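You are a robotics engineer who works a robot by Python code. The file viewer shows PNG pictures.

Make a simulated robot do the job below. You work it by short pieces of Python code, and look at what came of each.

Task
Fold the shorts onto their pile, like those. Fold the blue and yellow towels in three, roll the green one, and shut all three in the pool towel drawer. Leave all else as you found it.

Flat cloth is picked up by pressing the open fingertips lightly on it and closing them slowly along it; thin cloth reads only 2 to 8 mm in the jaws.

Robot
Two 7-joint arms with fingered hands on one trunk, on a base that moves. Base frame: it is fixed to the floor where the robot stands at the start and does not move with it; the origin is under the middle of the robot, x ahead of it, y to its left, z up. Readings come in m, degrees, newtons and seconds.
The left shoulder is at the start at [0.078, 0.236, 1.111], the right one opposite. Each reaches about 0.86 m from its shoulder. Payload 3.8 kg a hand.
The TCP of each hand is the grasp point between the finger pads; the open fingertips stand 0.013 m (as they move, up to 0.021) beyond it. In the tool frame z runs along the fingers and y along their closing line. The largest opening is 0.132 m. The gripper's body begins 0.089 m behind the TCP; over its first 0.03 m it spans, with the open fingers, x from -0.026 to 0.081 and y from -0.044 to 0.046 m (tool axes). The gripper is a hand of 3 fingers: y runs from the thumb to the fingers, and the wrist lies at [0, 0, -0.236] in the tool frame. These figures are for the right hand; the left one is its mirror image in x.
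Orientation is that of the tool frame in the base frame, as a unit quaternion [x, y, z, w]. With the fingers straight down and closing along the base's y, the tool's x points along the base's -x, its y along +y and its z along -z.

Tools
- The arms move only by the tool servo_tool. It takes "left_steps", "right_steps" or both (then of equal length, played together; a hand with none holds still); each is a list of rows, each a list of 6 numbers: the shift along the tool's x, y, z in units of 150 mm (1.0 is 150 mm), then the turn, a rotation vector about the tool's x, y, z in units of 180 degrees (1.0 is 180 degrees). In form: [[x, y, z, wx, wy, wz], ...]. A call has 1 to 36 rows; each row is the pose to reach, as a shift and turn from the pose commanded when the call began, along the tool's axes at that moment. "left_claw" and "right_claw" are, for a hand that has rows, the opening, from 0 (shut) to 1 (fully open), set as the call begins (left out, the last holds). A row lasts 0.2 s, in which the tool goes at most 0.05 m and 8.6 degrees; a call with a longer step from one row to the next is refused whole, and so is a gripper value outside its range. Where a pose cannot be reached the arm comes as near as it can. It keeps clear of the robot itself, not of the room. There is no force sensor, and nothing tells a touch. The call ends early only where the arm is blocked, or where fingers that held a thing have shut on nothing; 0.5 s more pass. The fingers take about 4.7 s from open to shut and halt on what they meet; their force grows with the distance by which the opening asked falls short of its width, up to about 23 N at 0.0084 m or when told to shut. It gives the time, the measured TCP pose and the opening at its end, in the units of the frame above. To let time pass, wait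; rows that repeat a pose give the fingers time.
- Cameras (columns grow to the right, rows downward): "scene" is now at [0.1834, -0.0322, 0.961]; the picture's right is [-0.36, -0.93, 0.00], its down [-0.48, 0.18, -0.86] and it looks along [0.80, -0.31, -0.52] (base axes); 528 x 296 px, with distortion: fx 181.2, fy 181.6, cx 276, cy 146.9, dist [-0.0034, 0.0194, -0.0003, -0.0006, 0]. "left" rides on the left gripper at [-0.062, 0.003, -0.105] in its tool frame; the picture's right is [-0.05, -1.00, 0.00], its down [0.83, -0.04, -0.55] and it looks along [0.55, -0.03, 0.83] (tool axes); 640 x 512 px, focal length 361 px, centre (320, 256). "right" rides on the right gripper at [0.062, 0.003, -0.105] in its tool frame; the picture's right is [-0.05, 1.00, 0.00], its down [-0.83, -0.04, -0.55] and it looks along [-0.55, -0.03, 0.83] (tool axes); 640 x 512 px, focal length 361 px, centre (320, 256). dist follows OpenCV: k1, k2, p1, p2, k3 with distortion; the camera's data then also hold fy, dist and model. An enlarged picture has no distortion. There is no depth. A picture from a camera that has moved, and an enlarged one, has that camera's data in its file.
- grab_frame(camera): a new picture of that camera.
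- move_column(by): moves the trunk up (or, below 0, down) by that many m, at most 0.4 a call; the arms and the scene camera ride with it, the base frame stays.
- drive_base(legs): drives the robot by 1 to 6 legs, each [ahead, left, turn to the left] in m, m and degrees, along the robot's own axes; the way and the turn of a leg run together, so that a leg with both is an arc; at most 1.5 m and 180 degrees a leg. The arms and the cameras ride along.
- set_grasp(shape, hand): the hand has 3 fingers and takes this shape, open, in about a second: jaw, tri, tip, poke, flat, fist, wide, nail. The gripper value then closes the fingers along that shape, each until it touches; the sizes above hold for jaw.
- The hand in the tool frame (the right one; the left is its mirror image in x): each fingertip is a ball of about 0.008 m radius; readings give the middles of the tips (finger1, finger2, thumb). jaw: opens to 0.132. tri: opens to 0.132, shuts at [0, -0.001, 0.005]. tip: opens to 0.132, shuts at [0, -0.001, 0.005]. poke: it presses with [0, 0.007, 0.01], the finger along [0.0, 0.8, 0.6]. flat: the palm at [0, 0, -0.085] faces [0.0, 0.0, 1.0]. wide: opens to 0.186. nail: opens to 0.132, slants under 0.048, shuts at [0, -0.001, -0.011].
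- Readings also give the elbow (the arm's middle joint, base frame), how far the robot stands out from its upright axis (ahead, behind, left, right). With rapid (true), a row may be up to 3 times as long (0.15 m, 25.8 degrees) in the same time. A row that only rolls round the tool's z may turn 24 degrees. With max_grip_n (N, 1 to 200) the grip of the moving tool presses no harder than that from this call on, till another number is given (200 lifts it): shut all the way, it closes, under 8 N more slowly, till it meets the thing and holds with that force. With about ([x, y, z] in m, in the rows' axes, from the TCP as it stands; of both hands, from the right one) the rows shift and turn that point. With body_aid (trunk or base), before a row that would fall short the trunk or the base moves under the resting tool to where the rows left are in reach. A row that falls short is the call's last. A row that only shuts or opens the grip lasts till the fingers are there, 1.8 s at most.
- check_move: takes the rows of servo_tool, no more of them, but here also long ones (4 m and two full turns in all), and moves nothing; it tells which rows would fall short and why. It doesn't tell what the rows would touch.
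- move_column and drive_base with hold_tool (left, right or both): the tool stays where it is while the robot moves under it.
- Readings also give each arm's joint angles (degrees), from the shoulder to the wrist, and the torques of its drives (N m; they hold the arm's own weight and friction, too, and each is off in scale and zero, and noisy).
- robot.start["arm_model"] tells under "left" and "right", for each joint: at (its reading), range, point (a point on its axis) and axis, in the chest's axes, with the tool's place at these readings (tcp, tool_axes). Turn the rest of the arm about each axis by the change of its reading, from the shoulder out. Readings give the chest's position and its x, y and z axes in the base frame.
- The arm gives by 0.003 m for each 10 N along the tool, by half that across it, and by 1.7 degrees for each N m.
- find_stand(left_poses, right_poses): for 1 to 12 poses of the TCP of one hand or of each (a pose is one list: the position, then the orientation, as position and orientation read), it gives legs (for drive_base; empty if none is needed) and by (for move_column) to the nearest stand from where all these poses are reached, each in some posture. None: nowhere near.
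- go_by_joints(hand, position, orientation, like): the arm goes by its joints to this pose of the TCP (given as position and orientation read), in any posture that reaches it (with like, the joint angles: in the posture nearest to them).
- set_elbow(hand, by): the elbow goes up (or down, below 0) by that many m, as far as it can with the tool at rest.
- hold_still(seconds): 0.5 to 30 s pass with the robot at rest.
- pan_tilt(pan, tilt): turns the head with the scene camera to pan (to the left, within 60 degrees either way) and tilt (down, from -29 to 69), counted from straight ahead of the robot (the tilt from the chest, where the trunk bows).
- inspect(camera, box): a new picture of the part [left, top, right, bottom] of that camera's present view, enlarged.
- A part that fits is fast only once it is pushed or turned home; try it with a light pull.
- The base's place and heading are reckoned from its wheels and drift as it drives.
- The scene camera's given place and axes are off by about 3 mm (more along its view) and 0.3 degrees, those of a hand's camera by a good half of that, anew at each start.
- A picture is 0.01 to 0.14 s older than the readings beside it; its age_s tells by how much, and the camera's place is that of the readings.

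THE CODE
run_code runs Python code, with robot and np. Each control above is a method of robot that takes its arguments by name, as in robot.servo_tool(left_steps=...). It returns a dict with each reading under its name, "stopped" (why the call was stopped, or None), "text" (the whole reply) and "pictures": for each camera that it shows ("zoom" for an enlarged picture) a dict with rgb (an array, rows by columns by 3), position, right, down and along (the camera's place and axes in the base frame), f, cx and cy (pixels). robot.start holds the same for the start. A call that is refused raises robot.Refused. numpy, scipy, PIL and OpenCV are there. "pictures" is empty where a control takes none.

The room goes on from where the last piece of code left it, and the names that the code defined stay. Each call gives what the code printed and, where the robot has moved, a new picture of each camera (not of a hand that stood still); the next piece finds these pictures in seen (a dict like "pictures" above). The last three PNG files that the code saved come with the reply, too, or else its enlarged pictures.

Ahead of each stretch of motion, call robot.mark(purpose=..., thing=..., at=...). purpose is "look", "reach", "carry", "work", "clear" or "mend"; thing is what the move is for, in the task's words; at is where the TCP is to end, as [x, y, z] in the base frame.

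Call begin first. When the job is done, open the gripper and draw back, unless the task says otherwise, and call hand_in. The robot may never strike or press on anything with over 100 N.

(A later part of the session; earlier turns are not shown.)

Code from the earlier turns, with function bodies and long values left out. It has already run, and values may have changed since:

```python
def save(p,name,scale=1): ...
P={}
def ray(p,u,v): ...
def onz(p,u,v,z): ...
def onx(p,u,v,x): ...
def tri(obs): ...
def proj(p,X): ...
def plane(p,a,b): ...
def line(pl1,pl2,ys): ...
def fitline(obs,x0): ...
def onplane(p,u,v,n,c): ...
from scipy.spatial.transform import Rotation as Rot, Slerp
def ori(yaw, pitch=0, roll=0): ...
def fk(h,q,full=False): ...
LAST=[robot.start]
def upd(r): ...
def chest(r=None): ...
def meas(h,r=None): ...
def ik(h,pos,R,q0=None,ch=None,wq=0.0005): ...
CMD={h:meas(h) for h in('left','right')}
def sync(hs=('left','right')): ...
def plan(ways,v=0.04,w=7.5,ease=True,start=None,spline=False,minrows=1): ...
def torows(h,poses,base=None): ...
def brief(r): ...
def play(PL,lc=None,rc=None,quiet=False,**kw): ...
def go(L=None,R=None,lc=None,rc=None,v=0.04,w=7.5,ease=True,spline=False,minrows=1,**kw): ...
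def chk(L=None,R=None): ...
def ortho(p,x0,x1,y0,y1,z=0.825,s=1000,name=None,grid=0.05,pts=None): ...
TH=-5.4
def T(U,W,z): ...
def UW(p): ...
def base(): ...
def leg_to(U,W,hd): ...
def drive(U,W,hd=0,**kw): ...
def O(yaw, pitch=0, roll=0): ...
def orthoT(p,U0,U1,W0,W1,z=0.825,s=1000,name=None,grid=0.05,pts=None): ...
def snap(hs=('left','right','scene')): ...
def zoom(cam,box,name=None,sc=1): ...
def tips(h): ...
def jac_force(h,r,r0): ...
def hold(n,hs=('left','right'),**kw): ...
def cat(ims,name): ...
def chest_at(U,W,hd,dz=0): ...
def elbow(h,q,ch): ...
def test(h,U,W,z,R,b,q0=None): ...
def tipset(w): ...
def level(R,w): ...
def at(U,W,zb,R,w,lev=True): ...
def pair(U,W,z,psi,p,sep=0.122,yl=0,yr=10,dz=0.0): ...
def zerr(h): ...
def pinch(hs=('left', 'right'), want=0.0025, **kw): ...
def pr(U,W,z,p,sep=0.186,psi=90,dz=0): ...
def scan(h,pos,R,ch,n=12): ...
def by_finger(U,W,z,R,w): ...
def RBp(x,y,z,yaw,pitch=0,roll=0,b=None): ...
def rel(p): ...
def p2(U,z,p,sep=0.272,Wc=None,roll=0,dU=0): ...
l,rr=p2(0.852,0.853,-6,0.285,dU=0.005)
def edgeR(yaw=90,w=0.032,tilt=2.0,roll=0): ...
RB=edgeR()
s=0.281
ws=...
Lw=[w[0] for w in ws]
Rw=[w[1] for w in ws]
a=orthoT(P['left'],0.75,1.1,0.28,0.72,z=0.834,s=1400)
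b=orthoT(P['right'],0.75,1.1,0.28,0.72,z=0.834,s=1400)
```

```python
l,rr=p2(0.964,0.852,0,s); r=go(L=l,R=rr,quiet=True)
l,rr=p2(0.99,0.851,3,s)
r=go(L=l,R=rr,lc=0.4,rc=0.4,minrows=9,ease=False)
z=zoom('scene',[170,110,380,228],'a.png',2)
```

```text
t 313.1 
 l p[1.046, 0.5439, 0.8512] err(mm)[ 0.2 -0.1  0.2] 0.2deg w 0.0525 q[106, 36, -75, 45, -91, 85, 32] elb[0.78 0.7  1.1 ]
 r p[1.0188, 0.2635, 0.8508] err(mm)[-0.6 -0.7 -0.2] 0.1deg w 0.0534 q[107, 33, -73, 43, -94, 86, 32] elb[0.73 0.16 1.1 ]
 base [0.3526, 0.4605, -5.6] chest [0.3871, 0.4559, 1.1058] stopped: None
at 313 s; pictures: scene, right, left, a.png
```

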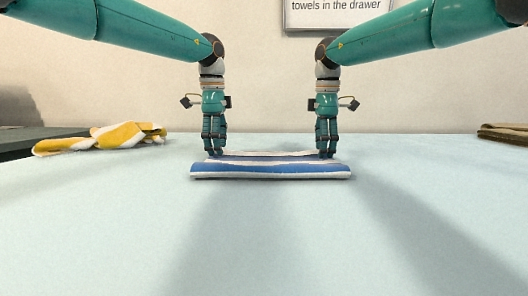

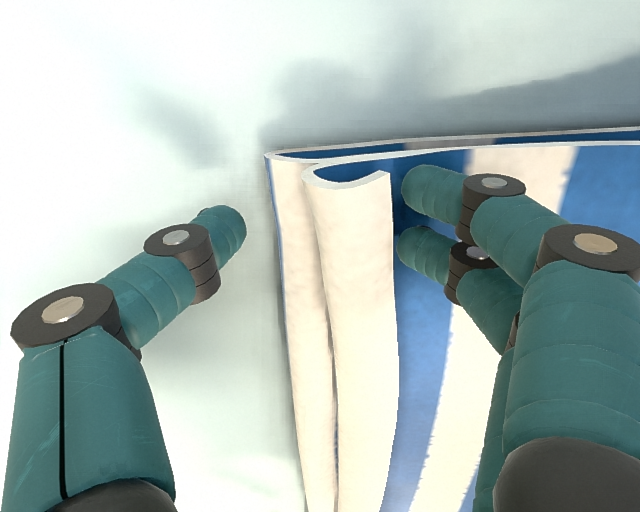

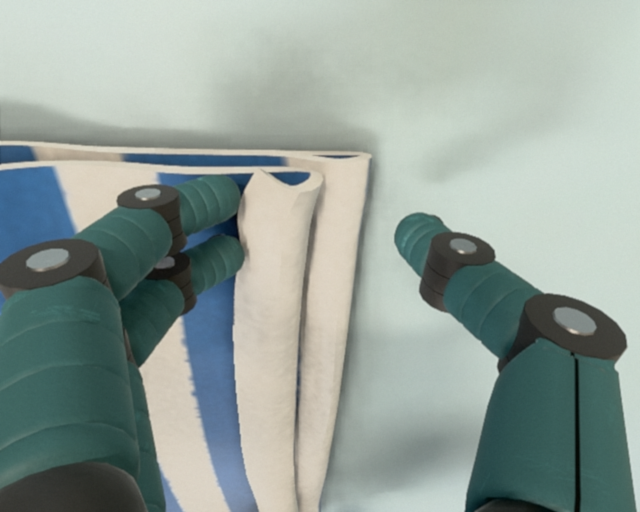

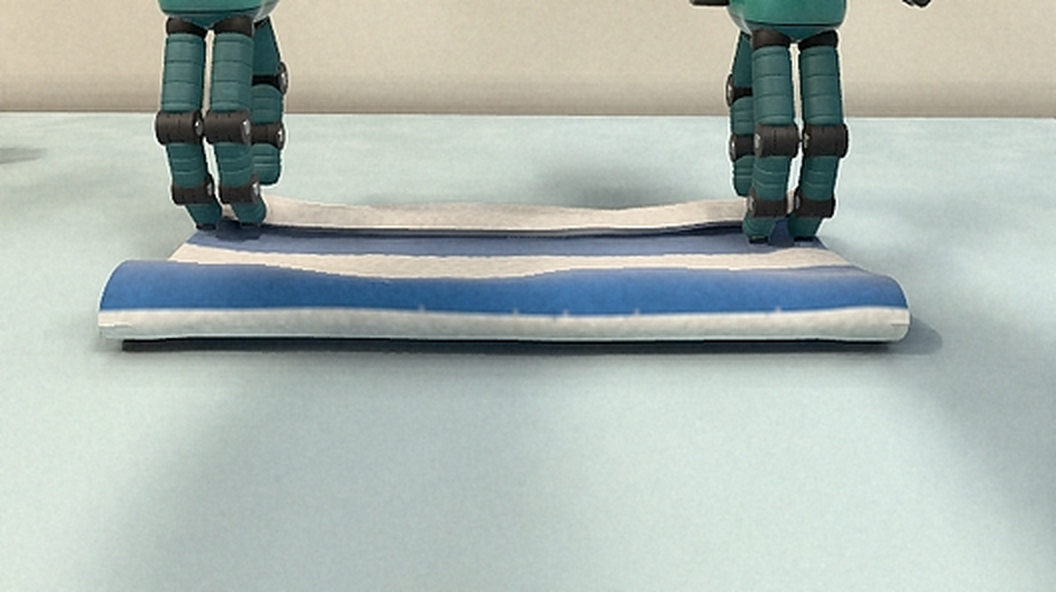

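```python
ws=[p2(1.015,0.852,7,0.25),p2(1.05,0.857,15,0.20)]
Lw=[w[0] for w in ws];Rw=[w[1] for w in ws]
robot.mark(purpose='work',thing='blue towel, brush the hem flat',at=list(Lw[-1][0]))
r=go(L=Lw,R=Rw,v=0.012,spline=True)
z=zoom('scene',[170,110,380,228],'a.png',2)
```

```text
t 315.2 
 l p[1.1018, 0.4978, 0.8573] err(mm)[ 0.  -0.2  0.3] 0.3deg w 0.0525 q[109, 26, -76, 32, -96, 74, 29] elb[0.78 0.64 1.1 ]
 r p[1.0821, 0.2984, 0.8577] err(mm)[-0.8 -0.5  0.7] 0.1deg w 0.0531 q[110, 22, -74, 25, -98, 74, 28] elb[0.73 0.22 1.1 ]
 base [0.3526, 0.4605, -5.6] chest [0.387, 0.4557, 1.1058] stopped: None
at 315 s; pictures: scene, right, left, a.png
```

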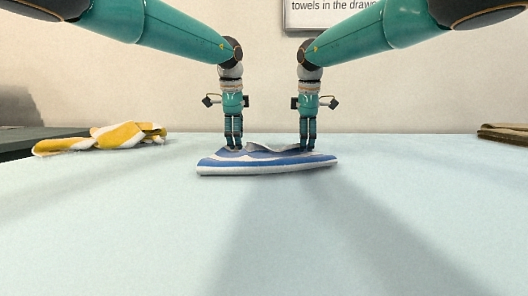

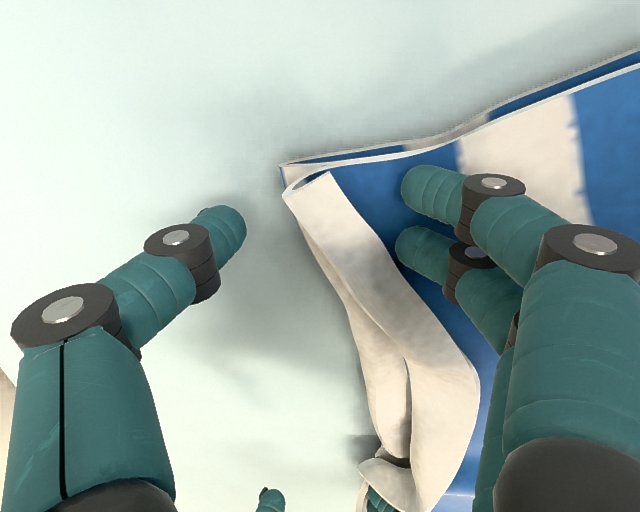

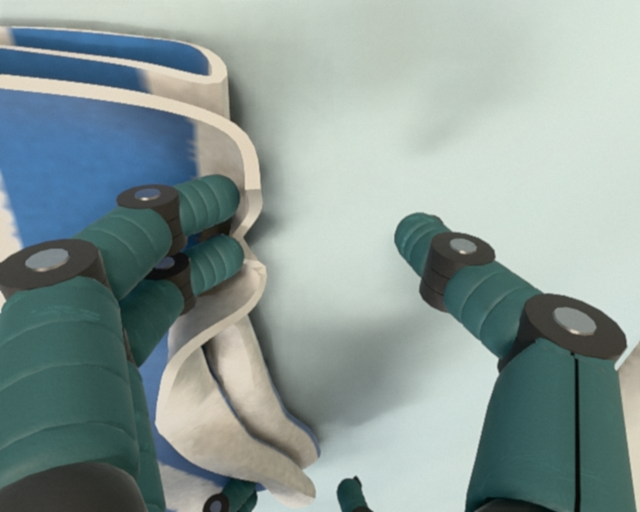

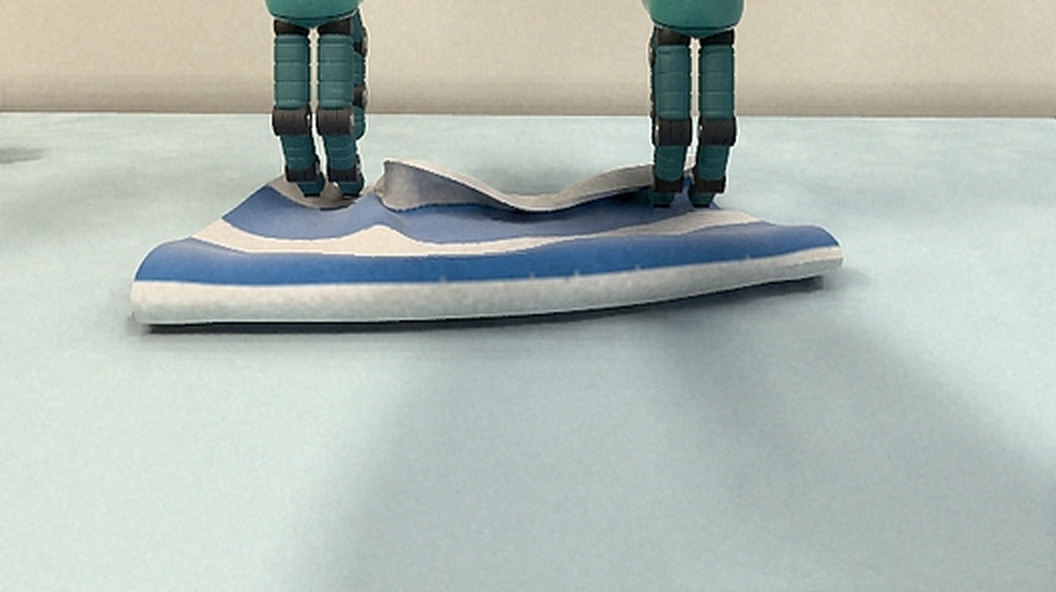

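```python
robot.mark(purpose='mend',thing='blue towel, draw the dragged end back',at=list(p2(0.99,0.851,3,s)[1][0]))
r=go(R=[p2(1.015,0.852,7,0.25)[1],p2(0.995,0.851,3,0.275)[1]],v=0.012,spline=True,quiet=True)
r=go(L=[(T(1.05,0.60,0.885),O(90,15)),(T(0.99,0.64,0.95),O(90,3))],R=[(T(0.995,0.362,0.885),O(90,3)),(T(0.98,0.36,0.95),O(90,0))],v=0.025,spline=True)
snap(); a=orthoT(P['left'],0.75,1.12,0.28,0.72,z=0.834,s=1400); b=orthoT(P['right'],0.75,1.12,0.28,0.72,z=0.834,s=1400); cat([a,b],'b.png'); z=zoom('scene',[170,110,380,228],'a.png',2)
```

```text
t 318.8 
 l p[1.0458, 0.5435, 0.9503] err(mm)[-0.  -0.5  0.3] 0.3deg w 0.0525 q[115, 38, -73, 43, -89, 94, 30] elb[0.78 0.7  1.15]
 r p[1.0099, 0.2654, 0.9502] err(mm)[ 0.4 -0.8  0.2] 0.0deg w 0.0534 q[116, 34, -71, 38, -90, 97, 30] elb[0.73 0.17 1.15]
 base [0.3526, 0.4605, -5.6] chest [0.3871, 0.4558, 1.1058] stopped: None
at 319 s; pictures: scene, right, left, b.png, a.png
```

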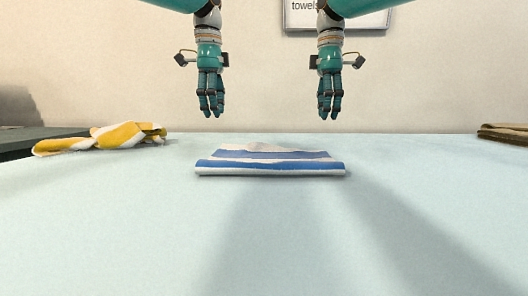

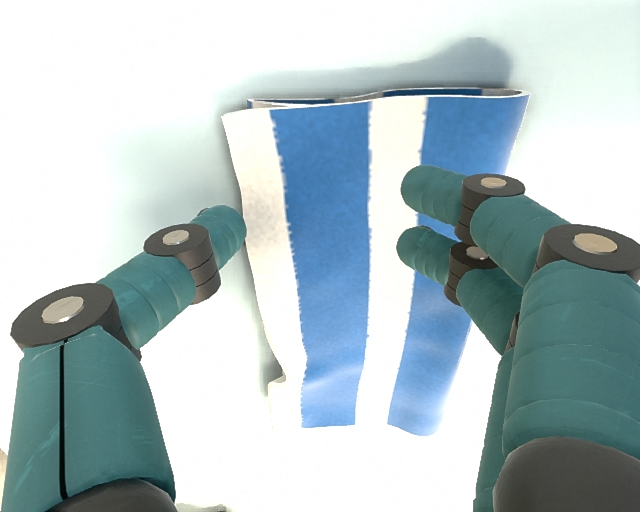

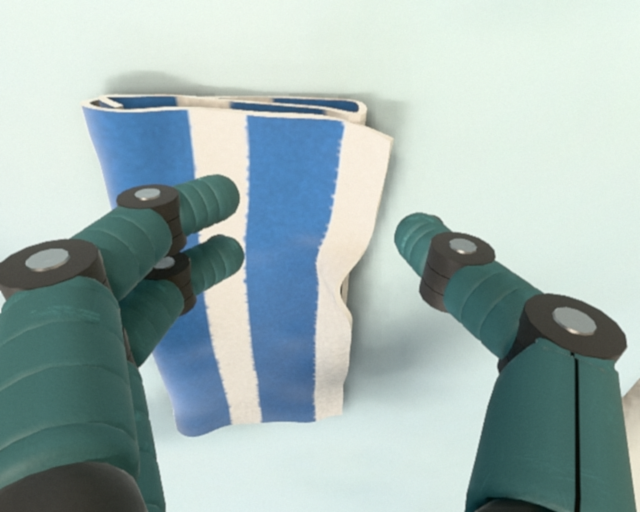

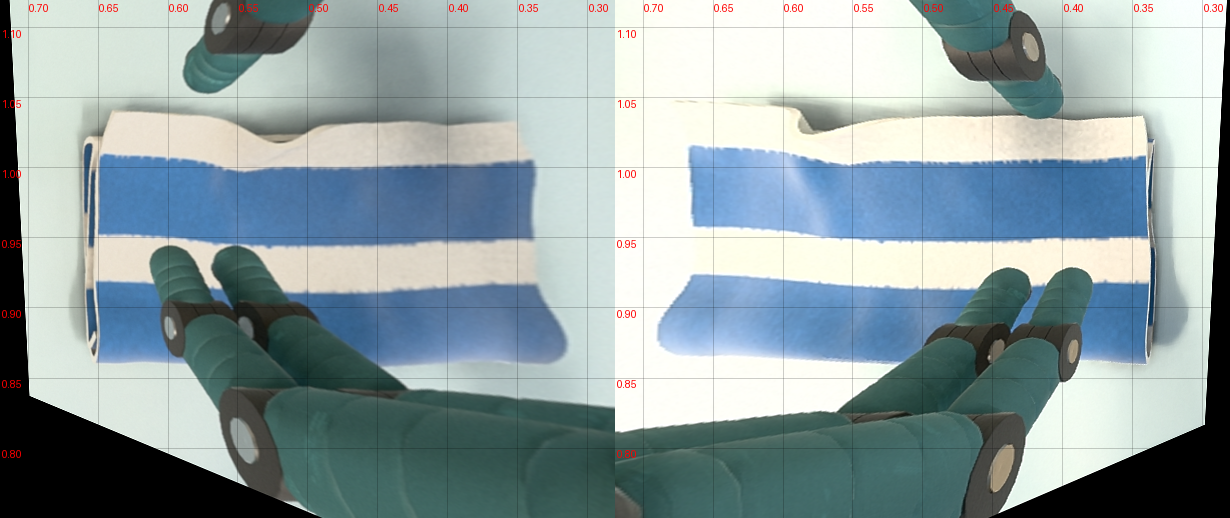

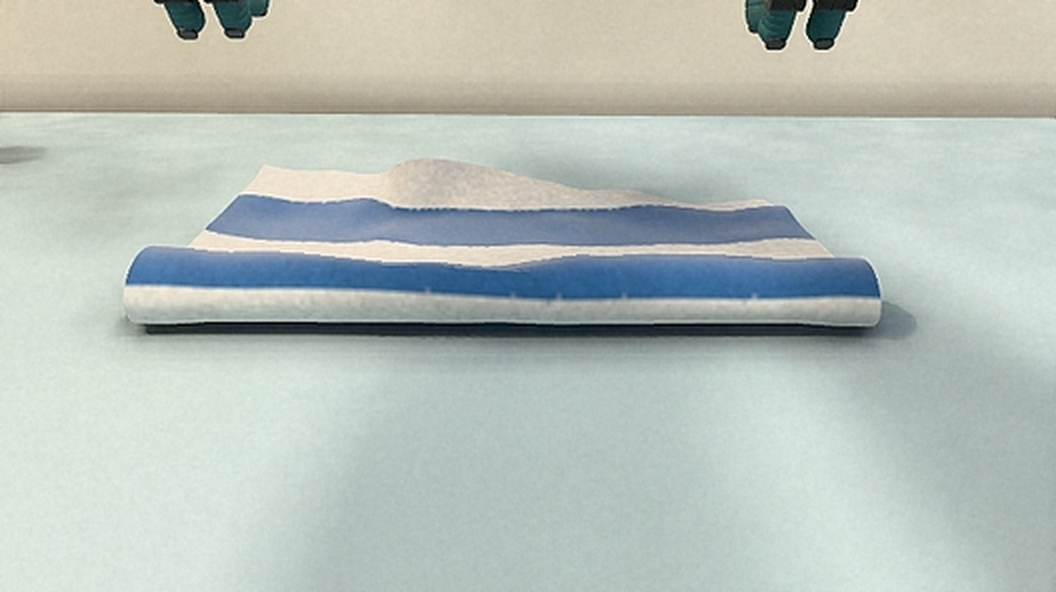

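```python
RS=O(90,10); wS=0.05
def scoop(Uf,W,zb,R=RS,w=wS): return by_finger(Uf,W,zb+0.008,R,w)
Lw=[scoop(0.87,0.615,0.90),scoop(0.85,0.607,0.85),scoop(0.85,0.607,0.8165)]
Rw=[scoop(0.87,0.38,0.90),scoop(0.85,0.387,0.85),scoop(0.85,0.387,0.8195)]
robot.mark(purpose='reach',thing='blue towel, folded edge',at=list(Lw[-1][0]))
r=go(L=Lw,R=Rw,lc=wS/.132,rc=wS/.132,v=0.022,spline=True); print(tips('left'),tips('right'))
z=zoom('scene',[170,110,380,228],'a.png',2)
```

```text
t 321.2 
 l p[0.934, 0.5218, 0.8362] err(mm)[-0.8  0.5  0.8] 0.3deg w 0.0502 q[102, 52, -77, 93, -100, 79, 65] elb[0.76 0.79 1.1 ]
 r p[0.9134, 0.302, 0.8406] err(mm)[-0.7 -0.3  2.2] 0.2deg w 0.0505 q[100, 49, -73, 92, -102, 82, 66] elb[0.7  0.07 1.09]
 base [0.3525, 0.4605, -5.6] chest [0.3862, 0.4559, 1.1068] stopped: None
[[0.8492 0.6191 0.8255]
 [0.8487 0.596  0.8247]
 [0.9154 0.6076 0.8378]] [[0.8501 0.3749 0.8302]
 [0.8495 0.3993 0.8291]
 [0.9147 0.3865 0.8426]]
at 321 s; pictures: scene, right, left, a.png
```

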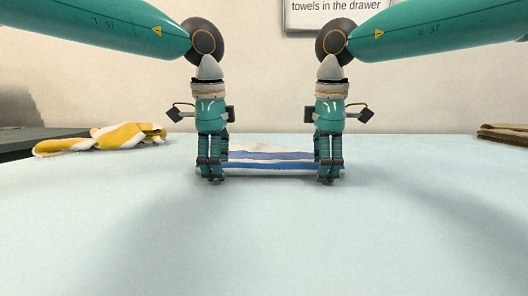

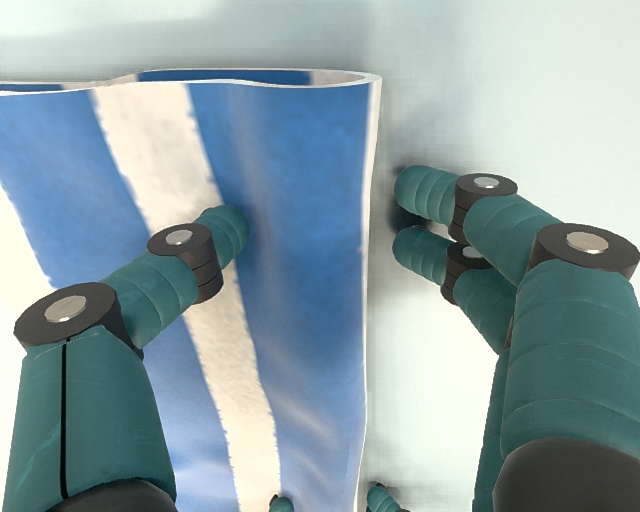

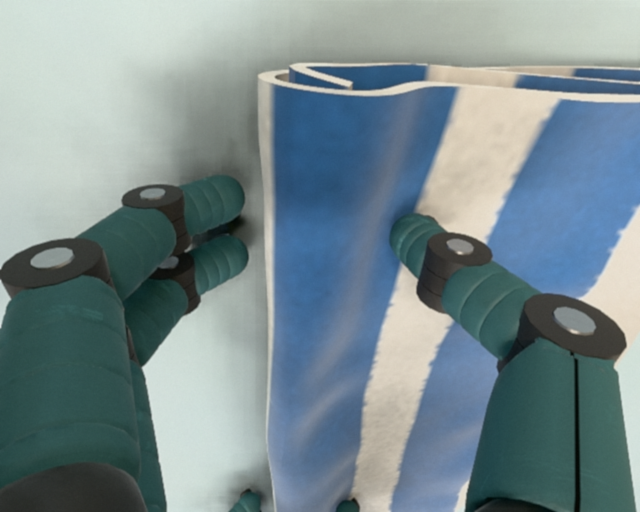

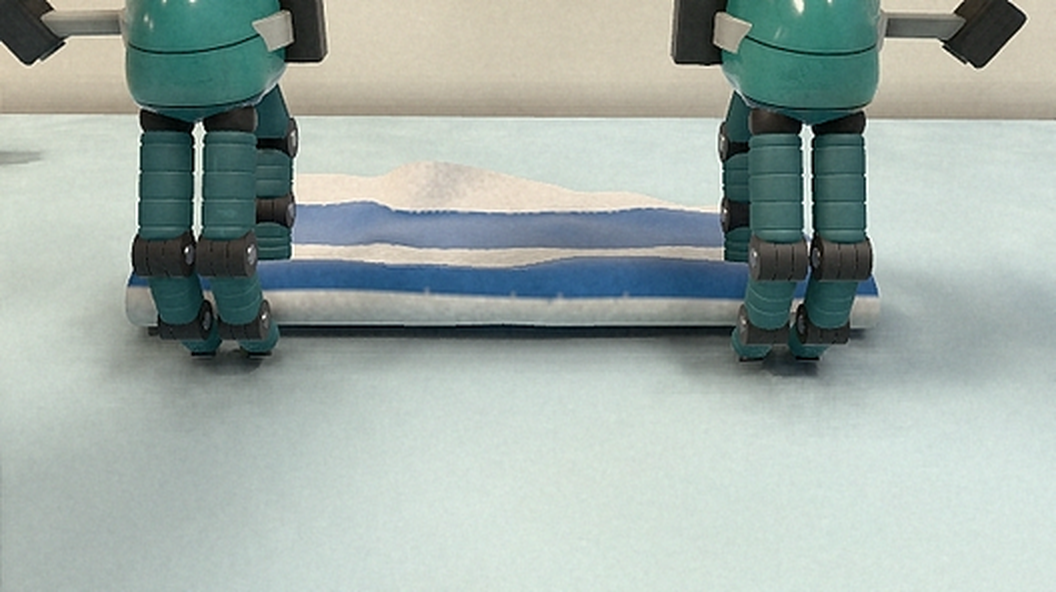

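```python
robot.mark(purpose='work',thing='blue towel, pinch the folded edge',at=list(CMD['left'][0]))
r=hold(1,lc=0,rc=0,quiet=True); r=hold(1,lc=0,rc=0)
zoom('left',[200,40,440,300],'b.png',1.3); zoom('right',[200,40,440,300],'c.png',1.3)
```

```text
t 324.8 
 l p[0.9345, 0.5219, 0.8368] err(mm)[-0.3  0.6  1.4] 0.3deg w 0.0020 q[102, 52, -77, 93, -100, 79, 65] elb[0.76 0.79 1.1 ]
 r p[0.9134, 0.3025, 0.8398] err(mm)[-0.7  0.2  1.4] 0.2deg w 0.0075 q[100, 49, -73, 92, -102, 82, 66] elb[0.7  0.06 1.09]
 base [0.3526, 0.4605, -5.6] chest [0.3864, 0.4559, 1.1067] stopped: None
at 325 s; pictures: scene, right, left, b.png, c.png
```

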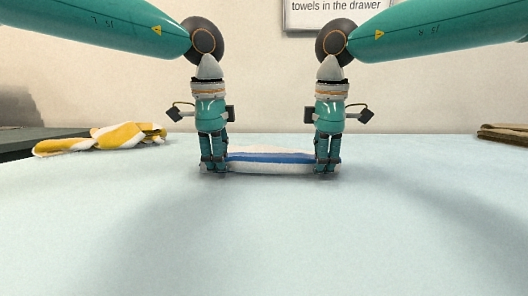

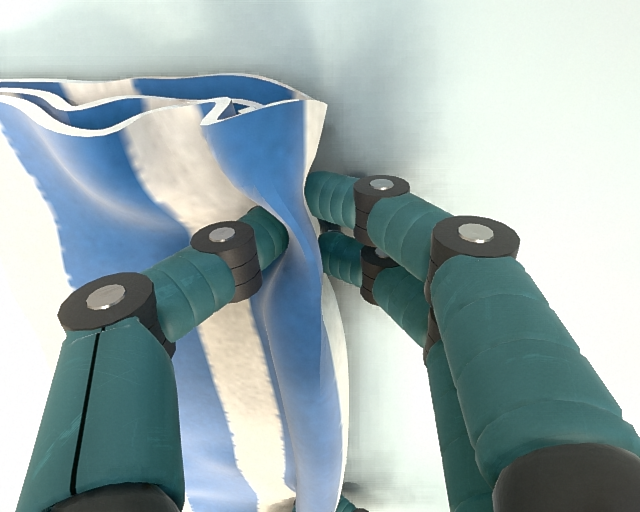

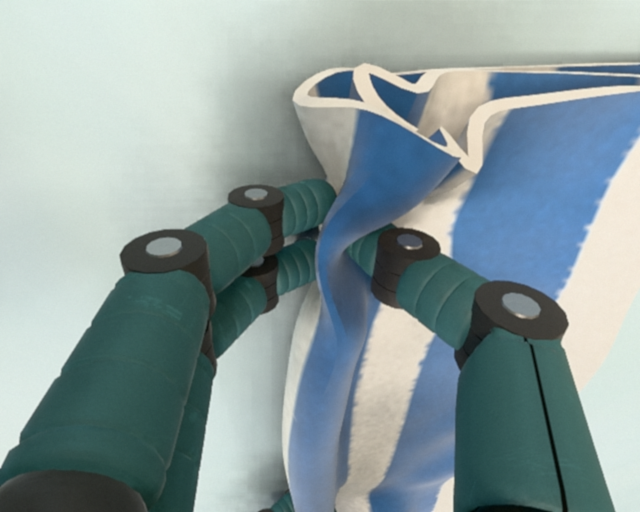

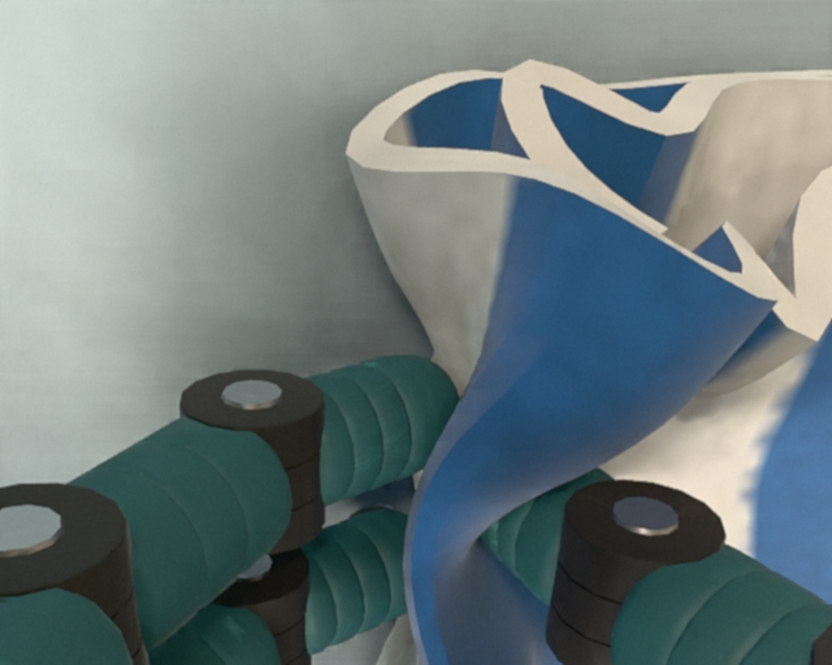

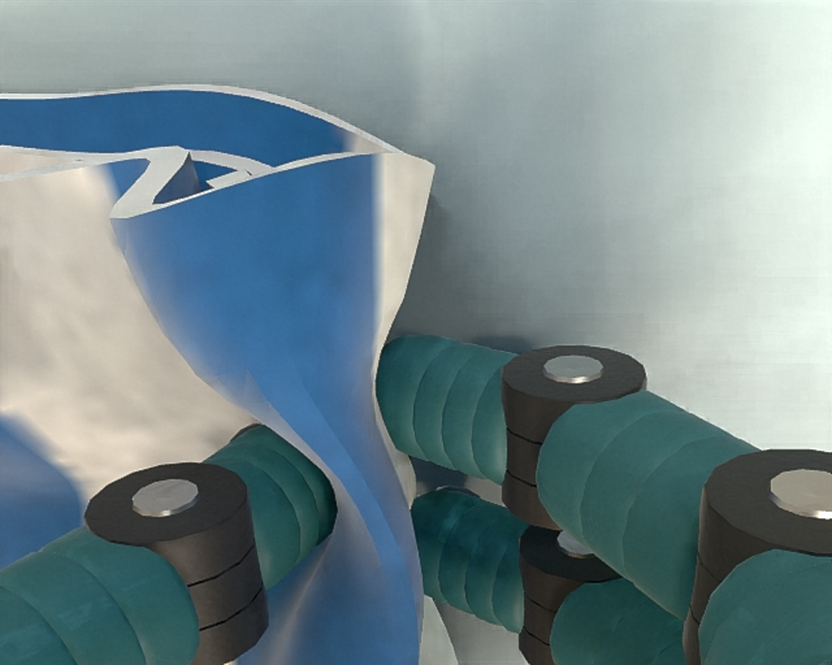

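```python
WB=0.497
ws=[p2(0.885,0.88,12,0.221),p2(0.90,0.96,18,0.222),p2(0.87,1.04,22,0.222)]
Lw=[w[0] for w in ws];Rw=[w[1] for w in ws]
robot.mark(purpose='carry',thing='blue towel to the drawer',at=list(T(0.40,-0.17,0.72)))
r=go(L=Lw,R=Rw,v=0.025,spline=True)
```

```text
t 327.9 
 l p[0.9233, 0.5233, 1.0402] err(mm)[-0.1 -0.1  0.2] 0.2deg w 0.0017 q[119, 60, -69, 103, -94, 92, 70] elb[0.74 0.81 1.2 ]
 r p[0.9019, 0.3019, 1.0397] err(mm)[-0.6 -0.5 -0.3] 0.3deg w 0.0072 q[118, 57, -66, 102, -95, 94, 70] elb[0.68 0.05 1.19]
 base [0.3526, 0.4605, -5.6] chest [0.3874, 0.456, 1.1054] stopped: None
at 328 s; pictures: scene, right, left
```

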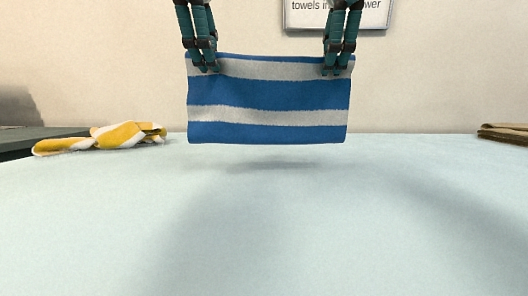

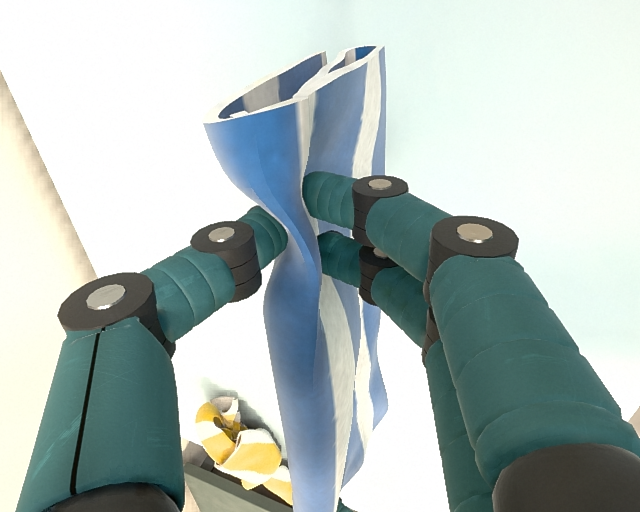

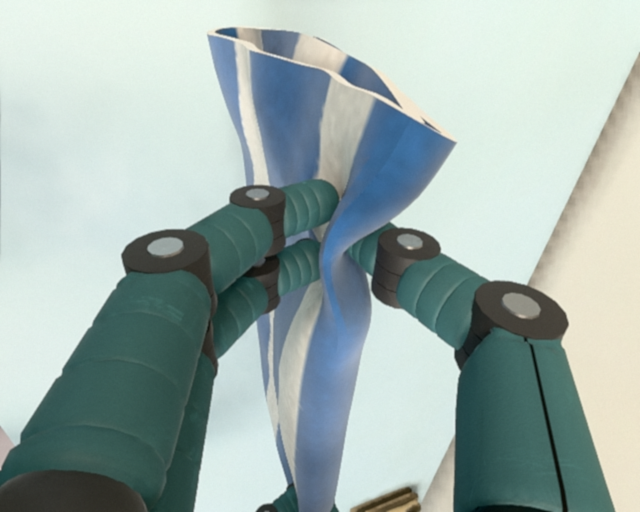

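```python
def drive_via(pts):
    b=base().copy(); legs=[]
    for U,W,hd in pts:
        d=T(U,W,0)[:2]-b[:2]; dh=TH+hd-b[2]; a=np.radians(b[2]+dh/2); k=np.sinc(np.radians(dh)/2/np.pi)
        legs.append([float((d[0]*np.cos(a)+d[1]*np.sin(a))/k),float((-d[0]*np.sin(a)+d[1]*np.cos(a))/k),float(dh)])
        b=np.r_[T(U,W,0)[:2],TH+hd]
    t0=LAST[0]['t']; r=upd(robot.drive_base(legs=legs)); sync(); b=base()
    print('took %.1f'%(r['t']-t0),'now UW',UW(b[:2]),'hd',round(b[2]-TH,1),r['stopped']); return r
r=drive_via([(-0.13,0.28,0),(-0.13,-0.28,0)])
upd(robot.pan_tilt(pan=0,tilt=28)); snap(); save(P['scene'],'a.png',2)
orthoT(P['scene'],0.2,0.9,-0.7,0.05,z=0.785,s=1200,name='b.png')
```

```text
took 9.7 now UW [-0.1211 -0.2662] hd -0.4 None
at 339 s; pictures: scene, right, left, a.png, b.png
```

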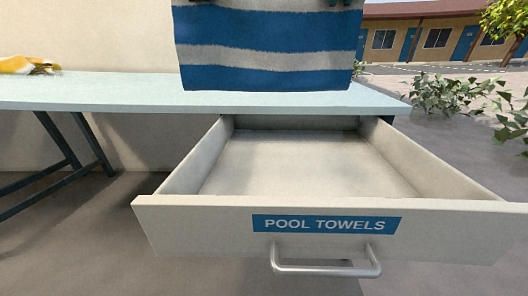

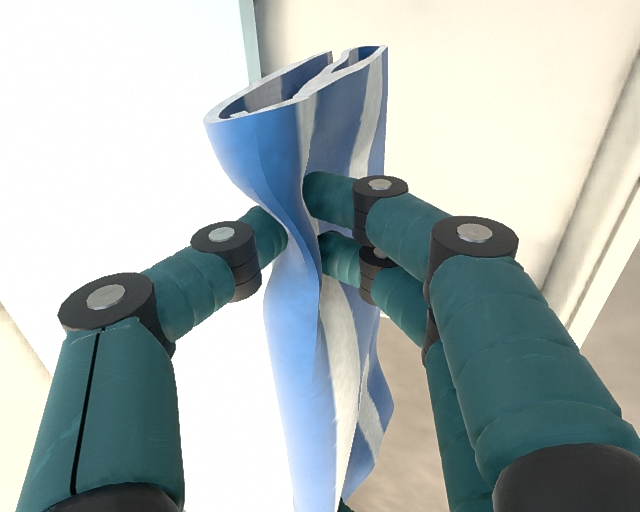

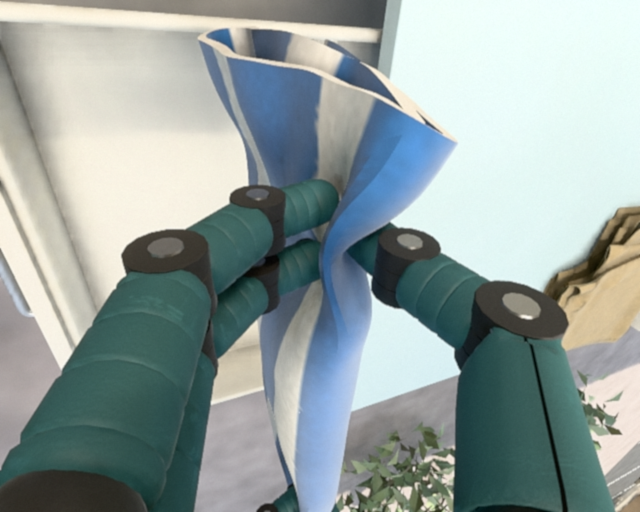

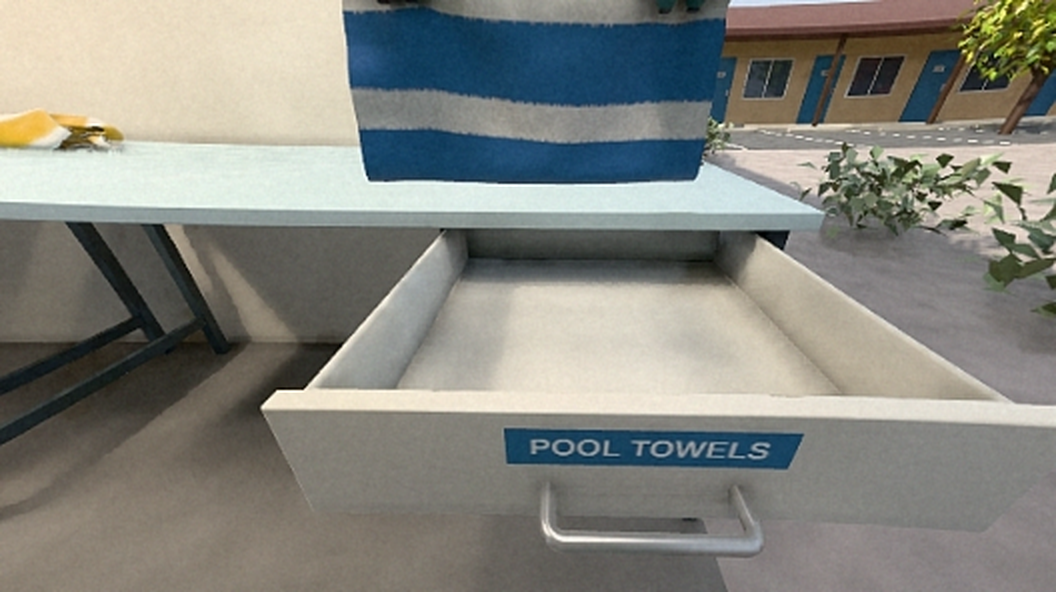

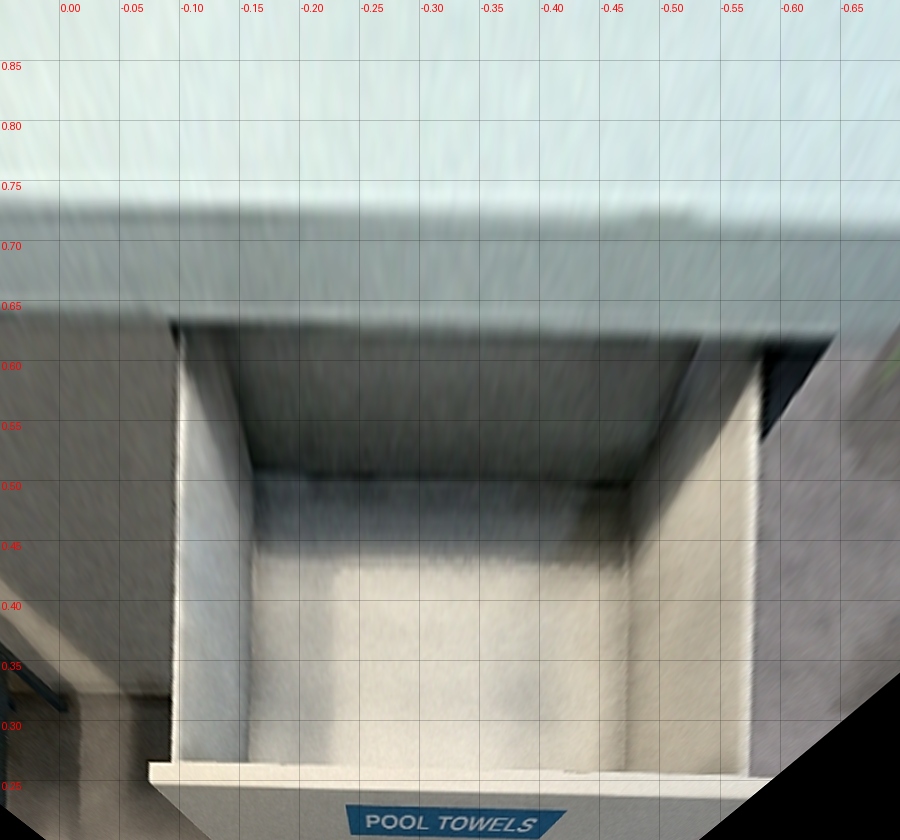

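```python
print(UW(onz(P['right'],243,30,0.82)),UW(onz(P['left'],397,30,0.82)))
WB=-0.32
ws=[p2(0.52,0.93,20,0.222),p2(0.552,0.86,20,0.222),p2(0.545,0.825,18,0.222),p2(0.50,0.79,14,0.222),p2(0.445,0.755,8,0.222),p2(0.405,0.722,2,0.222)]
Lw=[w[0] for w in ws];Rw=[w[1] for w in ws]
r=chk(L=Lw,R=Rw)
if 'every row' in r['text']:
    r=go(L=Lw,R=Rw,v=0.022,spline=True)
    z=zoom('scene',[190,100,430,235],'a.png',2)
```

```text
[ 0.5943 -0.4264  0.82  ] [ 0.5951 -0.0963  0.82  ]
every row is in reach
left fingertips at the last pose, as now bent (base frame): [[0.383, -0.233, 0.717], [0.38, -0.257, 0.718], [0.401, -0.247, 0.719]]
right fingertips at the last pose, as now bent (base frame): [[0.362, -0.479, 0.718], [0.362, -0.455, 0.718], [0.382, -0.469, 0.72]]
t 343.6 
 l p[0.3837, -0.2455, 0.722] err(mm)[0.2 0.7 0. ] 0.2deg w 0.0017 q[95, 39, -81, 85, -103, 75, 69] elb[0.27 0.02 1.04]
 r p[0.3629, -0.4664, 0.7216] err(mm)[ 0.3  0.8 -0.4] 0.2deg w 0.0067 q[88, 53, -77, 92, -104, 74, 60] elb[ 0.16 -0.68  1.04]
 base [-0.1455, -0.2534, -5.8] chest [-0.1146, -0.2567, 1.1051] stopped: None
at 344 s; pictures: scene, right, left, a.png
```

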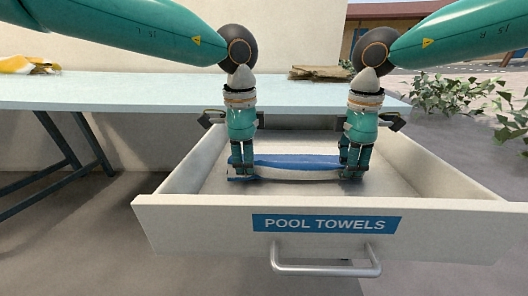

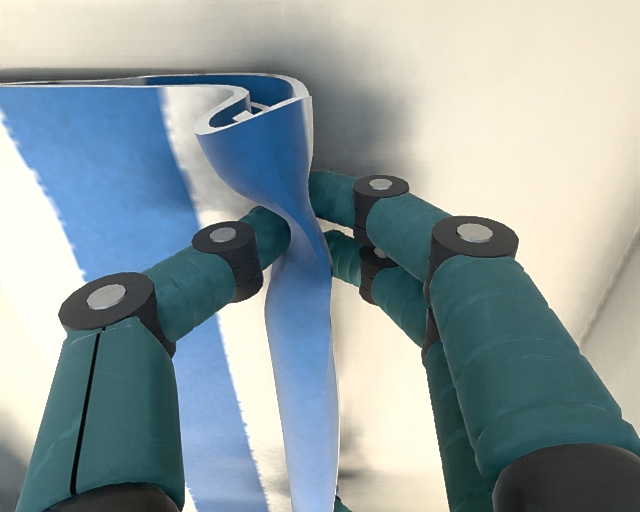

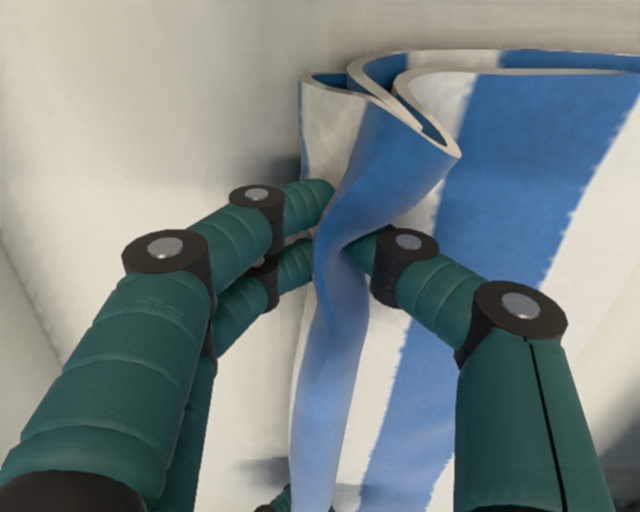

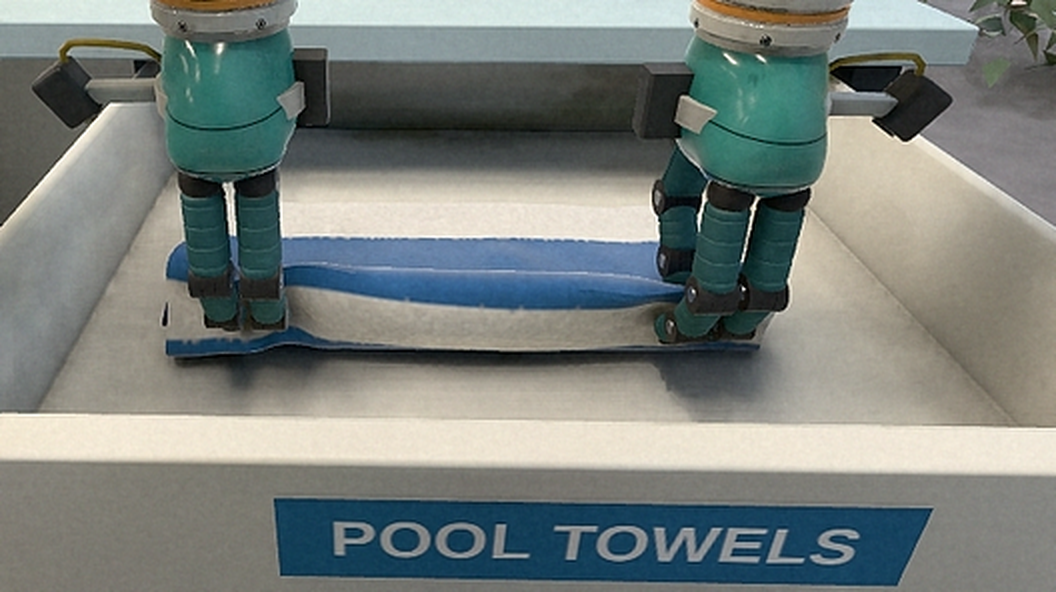

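```python
l,rr=p2(0.352,0.723,0,0.222)
robot.mark(purpose='clear',thing='blue towel',at=list(l[0]))
r=go(L=l,R=rr,lc=0.34,rc=0.34,minrows=11,ease=False)
z=zoom('scene',[190,100,430,235],'a.png',2)
```

```text
t 346.2 
 l p[0.3314, -0.2402, 0.7225] err(mm)[ 0.6  1.  -0.5] 0.3deg w 0.0461 q[93, 42, -82, 96, -104, 76, 77] elb[0.26 0.04 1.04]
 r p[0.3104, -0.4616, 0.7231] err(mm)[0.5 0.6 0.1] 0.2deg w 0.0458 q[86, 57, -77, 104, -105, 76, 67] elb[ 0.15 -0.7   1.04]
 base [-0.1455, -0.2534, -5.8] chest [-0.1146, -0.2567, 1.1051] stopped: None
at 346 s; pictures: scene, right, left, a.png
```

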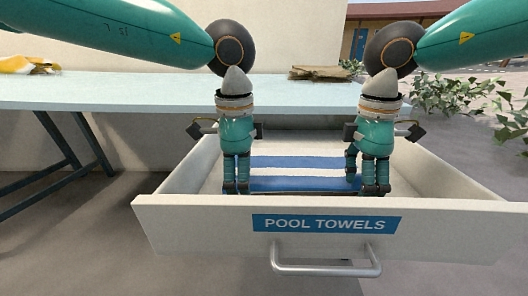

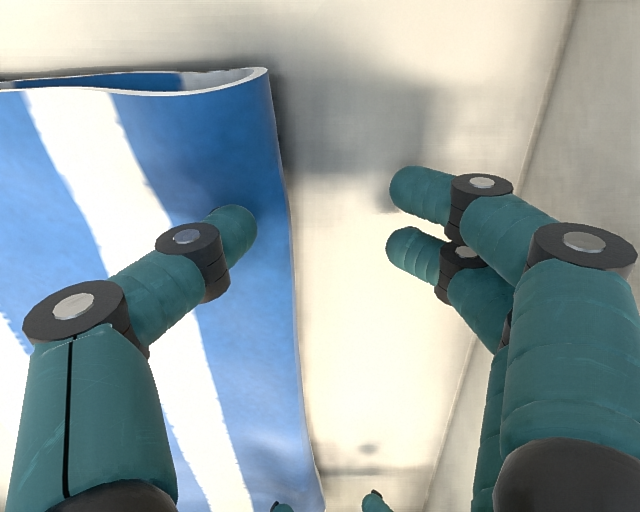

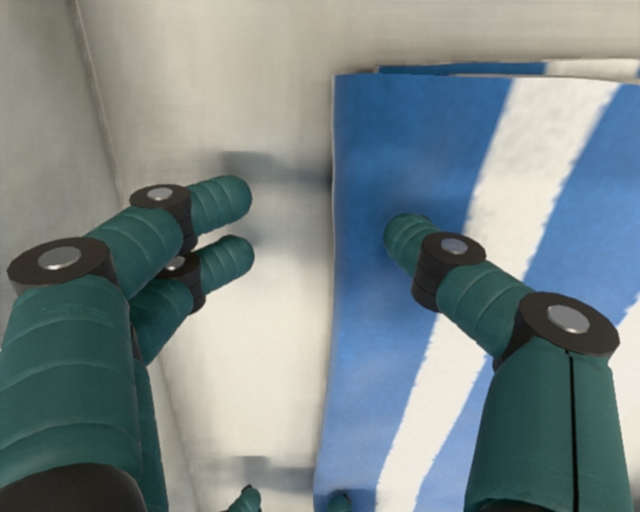

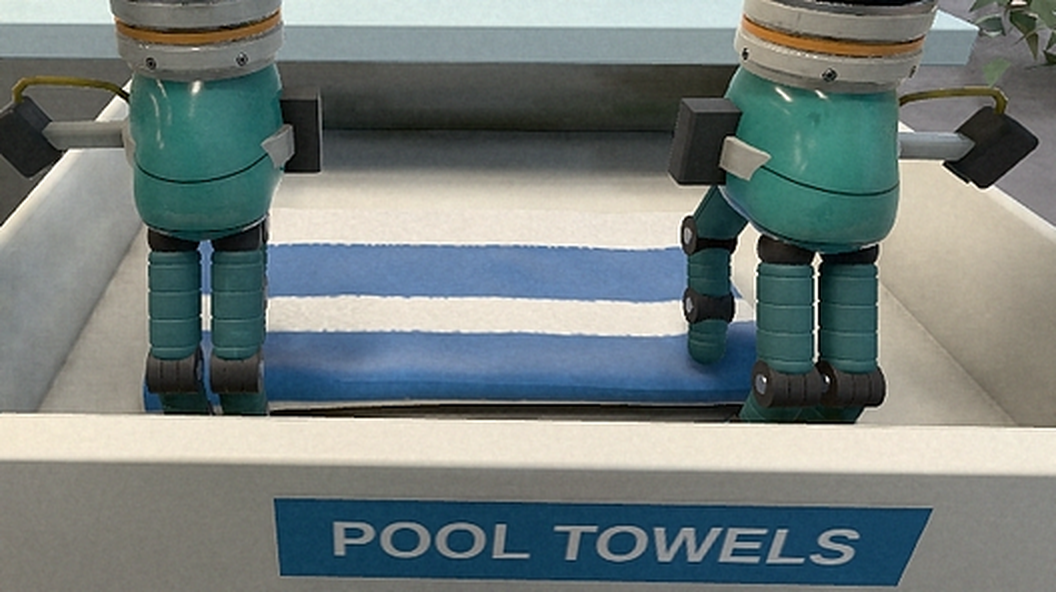

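```python
Lw=[p2(0.355,0.80,0,0.222)[0],(T(0.45,-0.15,0.98),O(80,15))]
Rw=[p2(0.355,0.80,0,0.222)[1],(T(0.45,-0.50,0.98),O(100,15))]
r=go(L=Lw,R=Rw,spline=True,lc=0.5,rc=0.5)
snap(); a=orthoT(P['left'],0.2,0.7,-0.62,-0.05,z=0.70,s=1100); b=orthoT(P['right'],0.2,0.7,-0.62,-0.05,z=0.70,s=1100); cat([a,b],'b.png'); z=zoom('scene',[190,100,430,235],'a.png',2)
```

```text
t 348.4 
 l p[0.4343, -0.1907, 0.9805] err(mm)[0.4 1.  0.5] 0.4deg w 0.0650 q[113, 57, -70, 97, -94, 90, 56] elb[0.25 0.08 1.17]
 r p[0.4012, -0.5397, 0.9809] err(mm)[0.3 0.4 0.9] 0.2deg w 0.0653 q[106, 72, -65, 100, -92, 89, 43] elb[ 0.12 -0.73  1.17]
 base [-0.1455, -0.2534, -5.8] chest [-0.1147, -0.2569, 1.1057] stopped: None
at 348 s; pictures: scene, right, left, b.png, a.png
```

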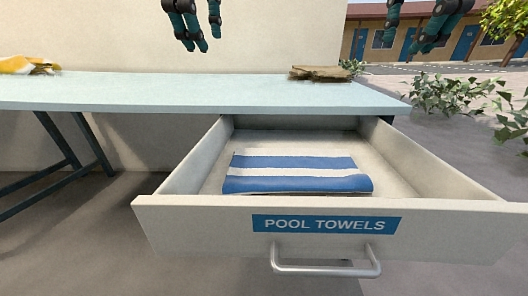

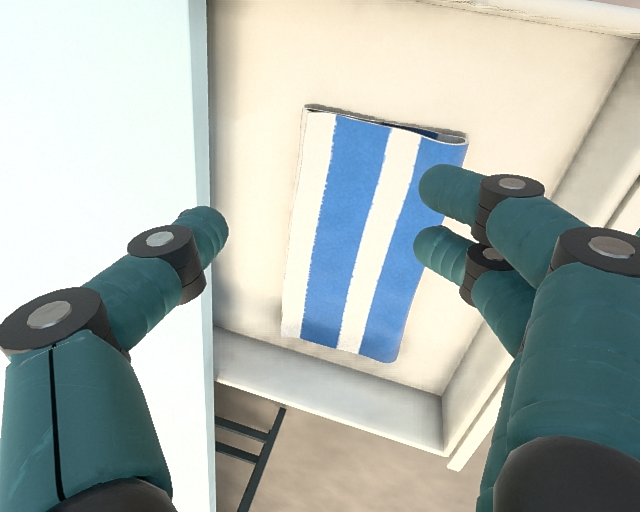

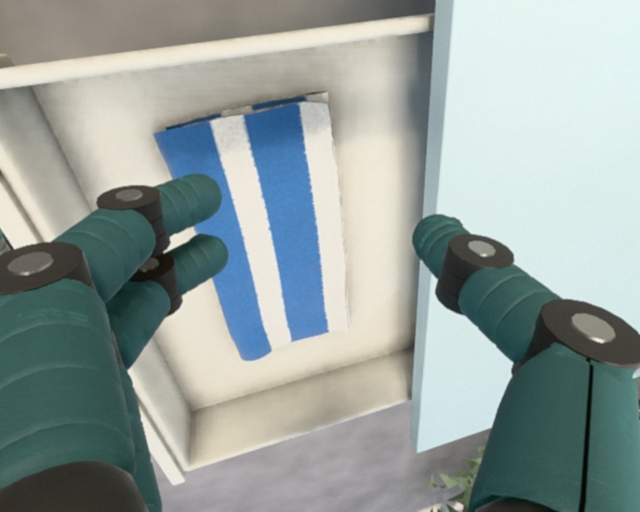

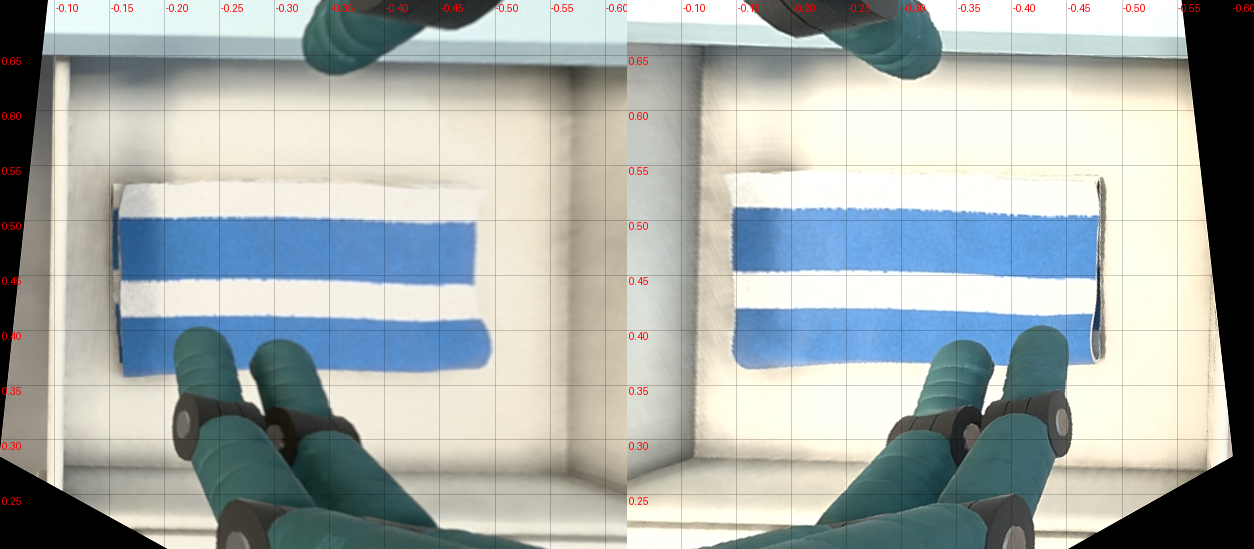

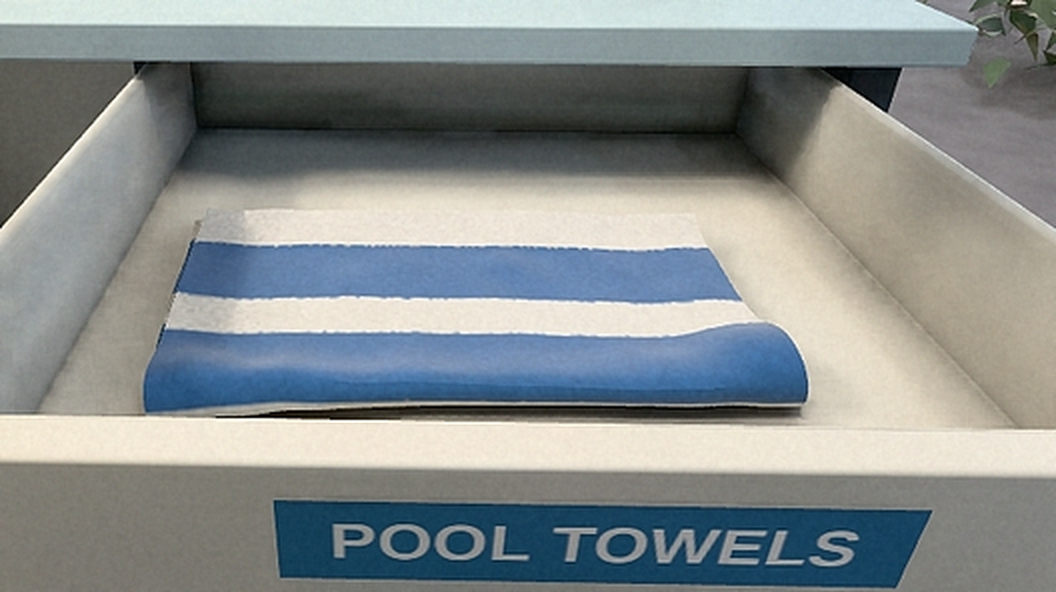

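```python
zoom('right',[295,60,485,190],'a.png',1.5); zoom('left',[150,50,340,180],'b.png',1.5); zoom('right',[270,300,420,400],'c.png',1.5)
```

```text
at 348 s; pictures: a.png, b.png, c.png
```

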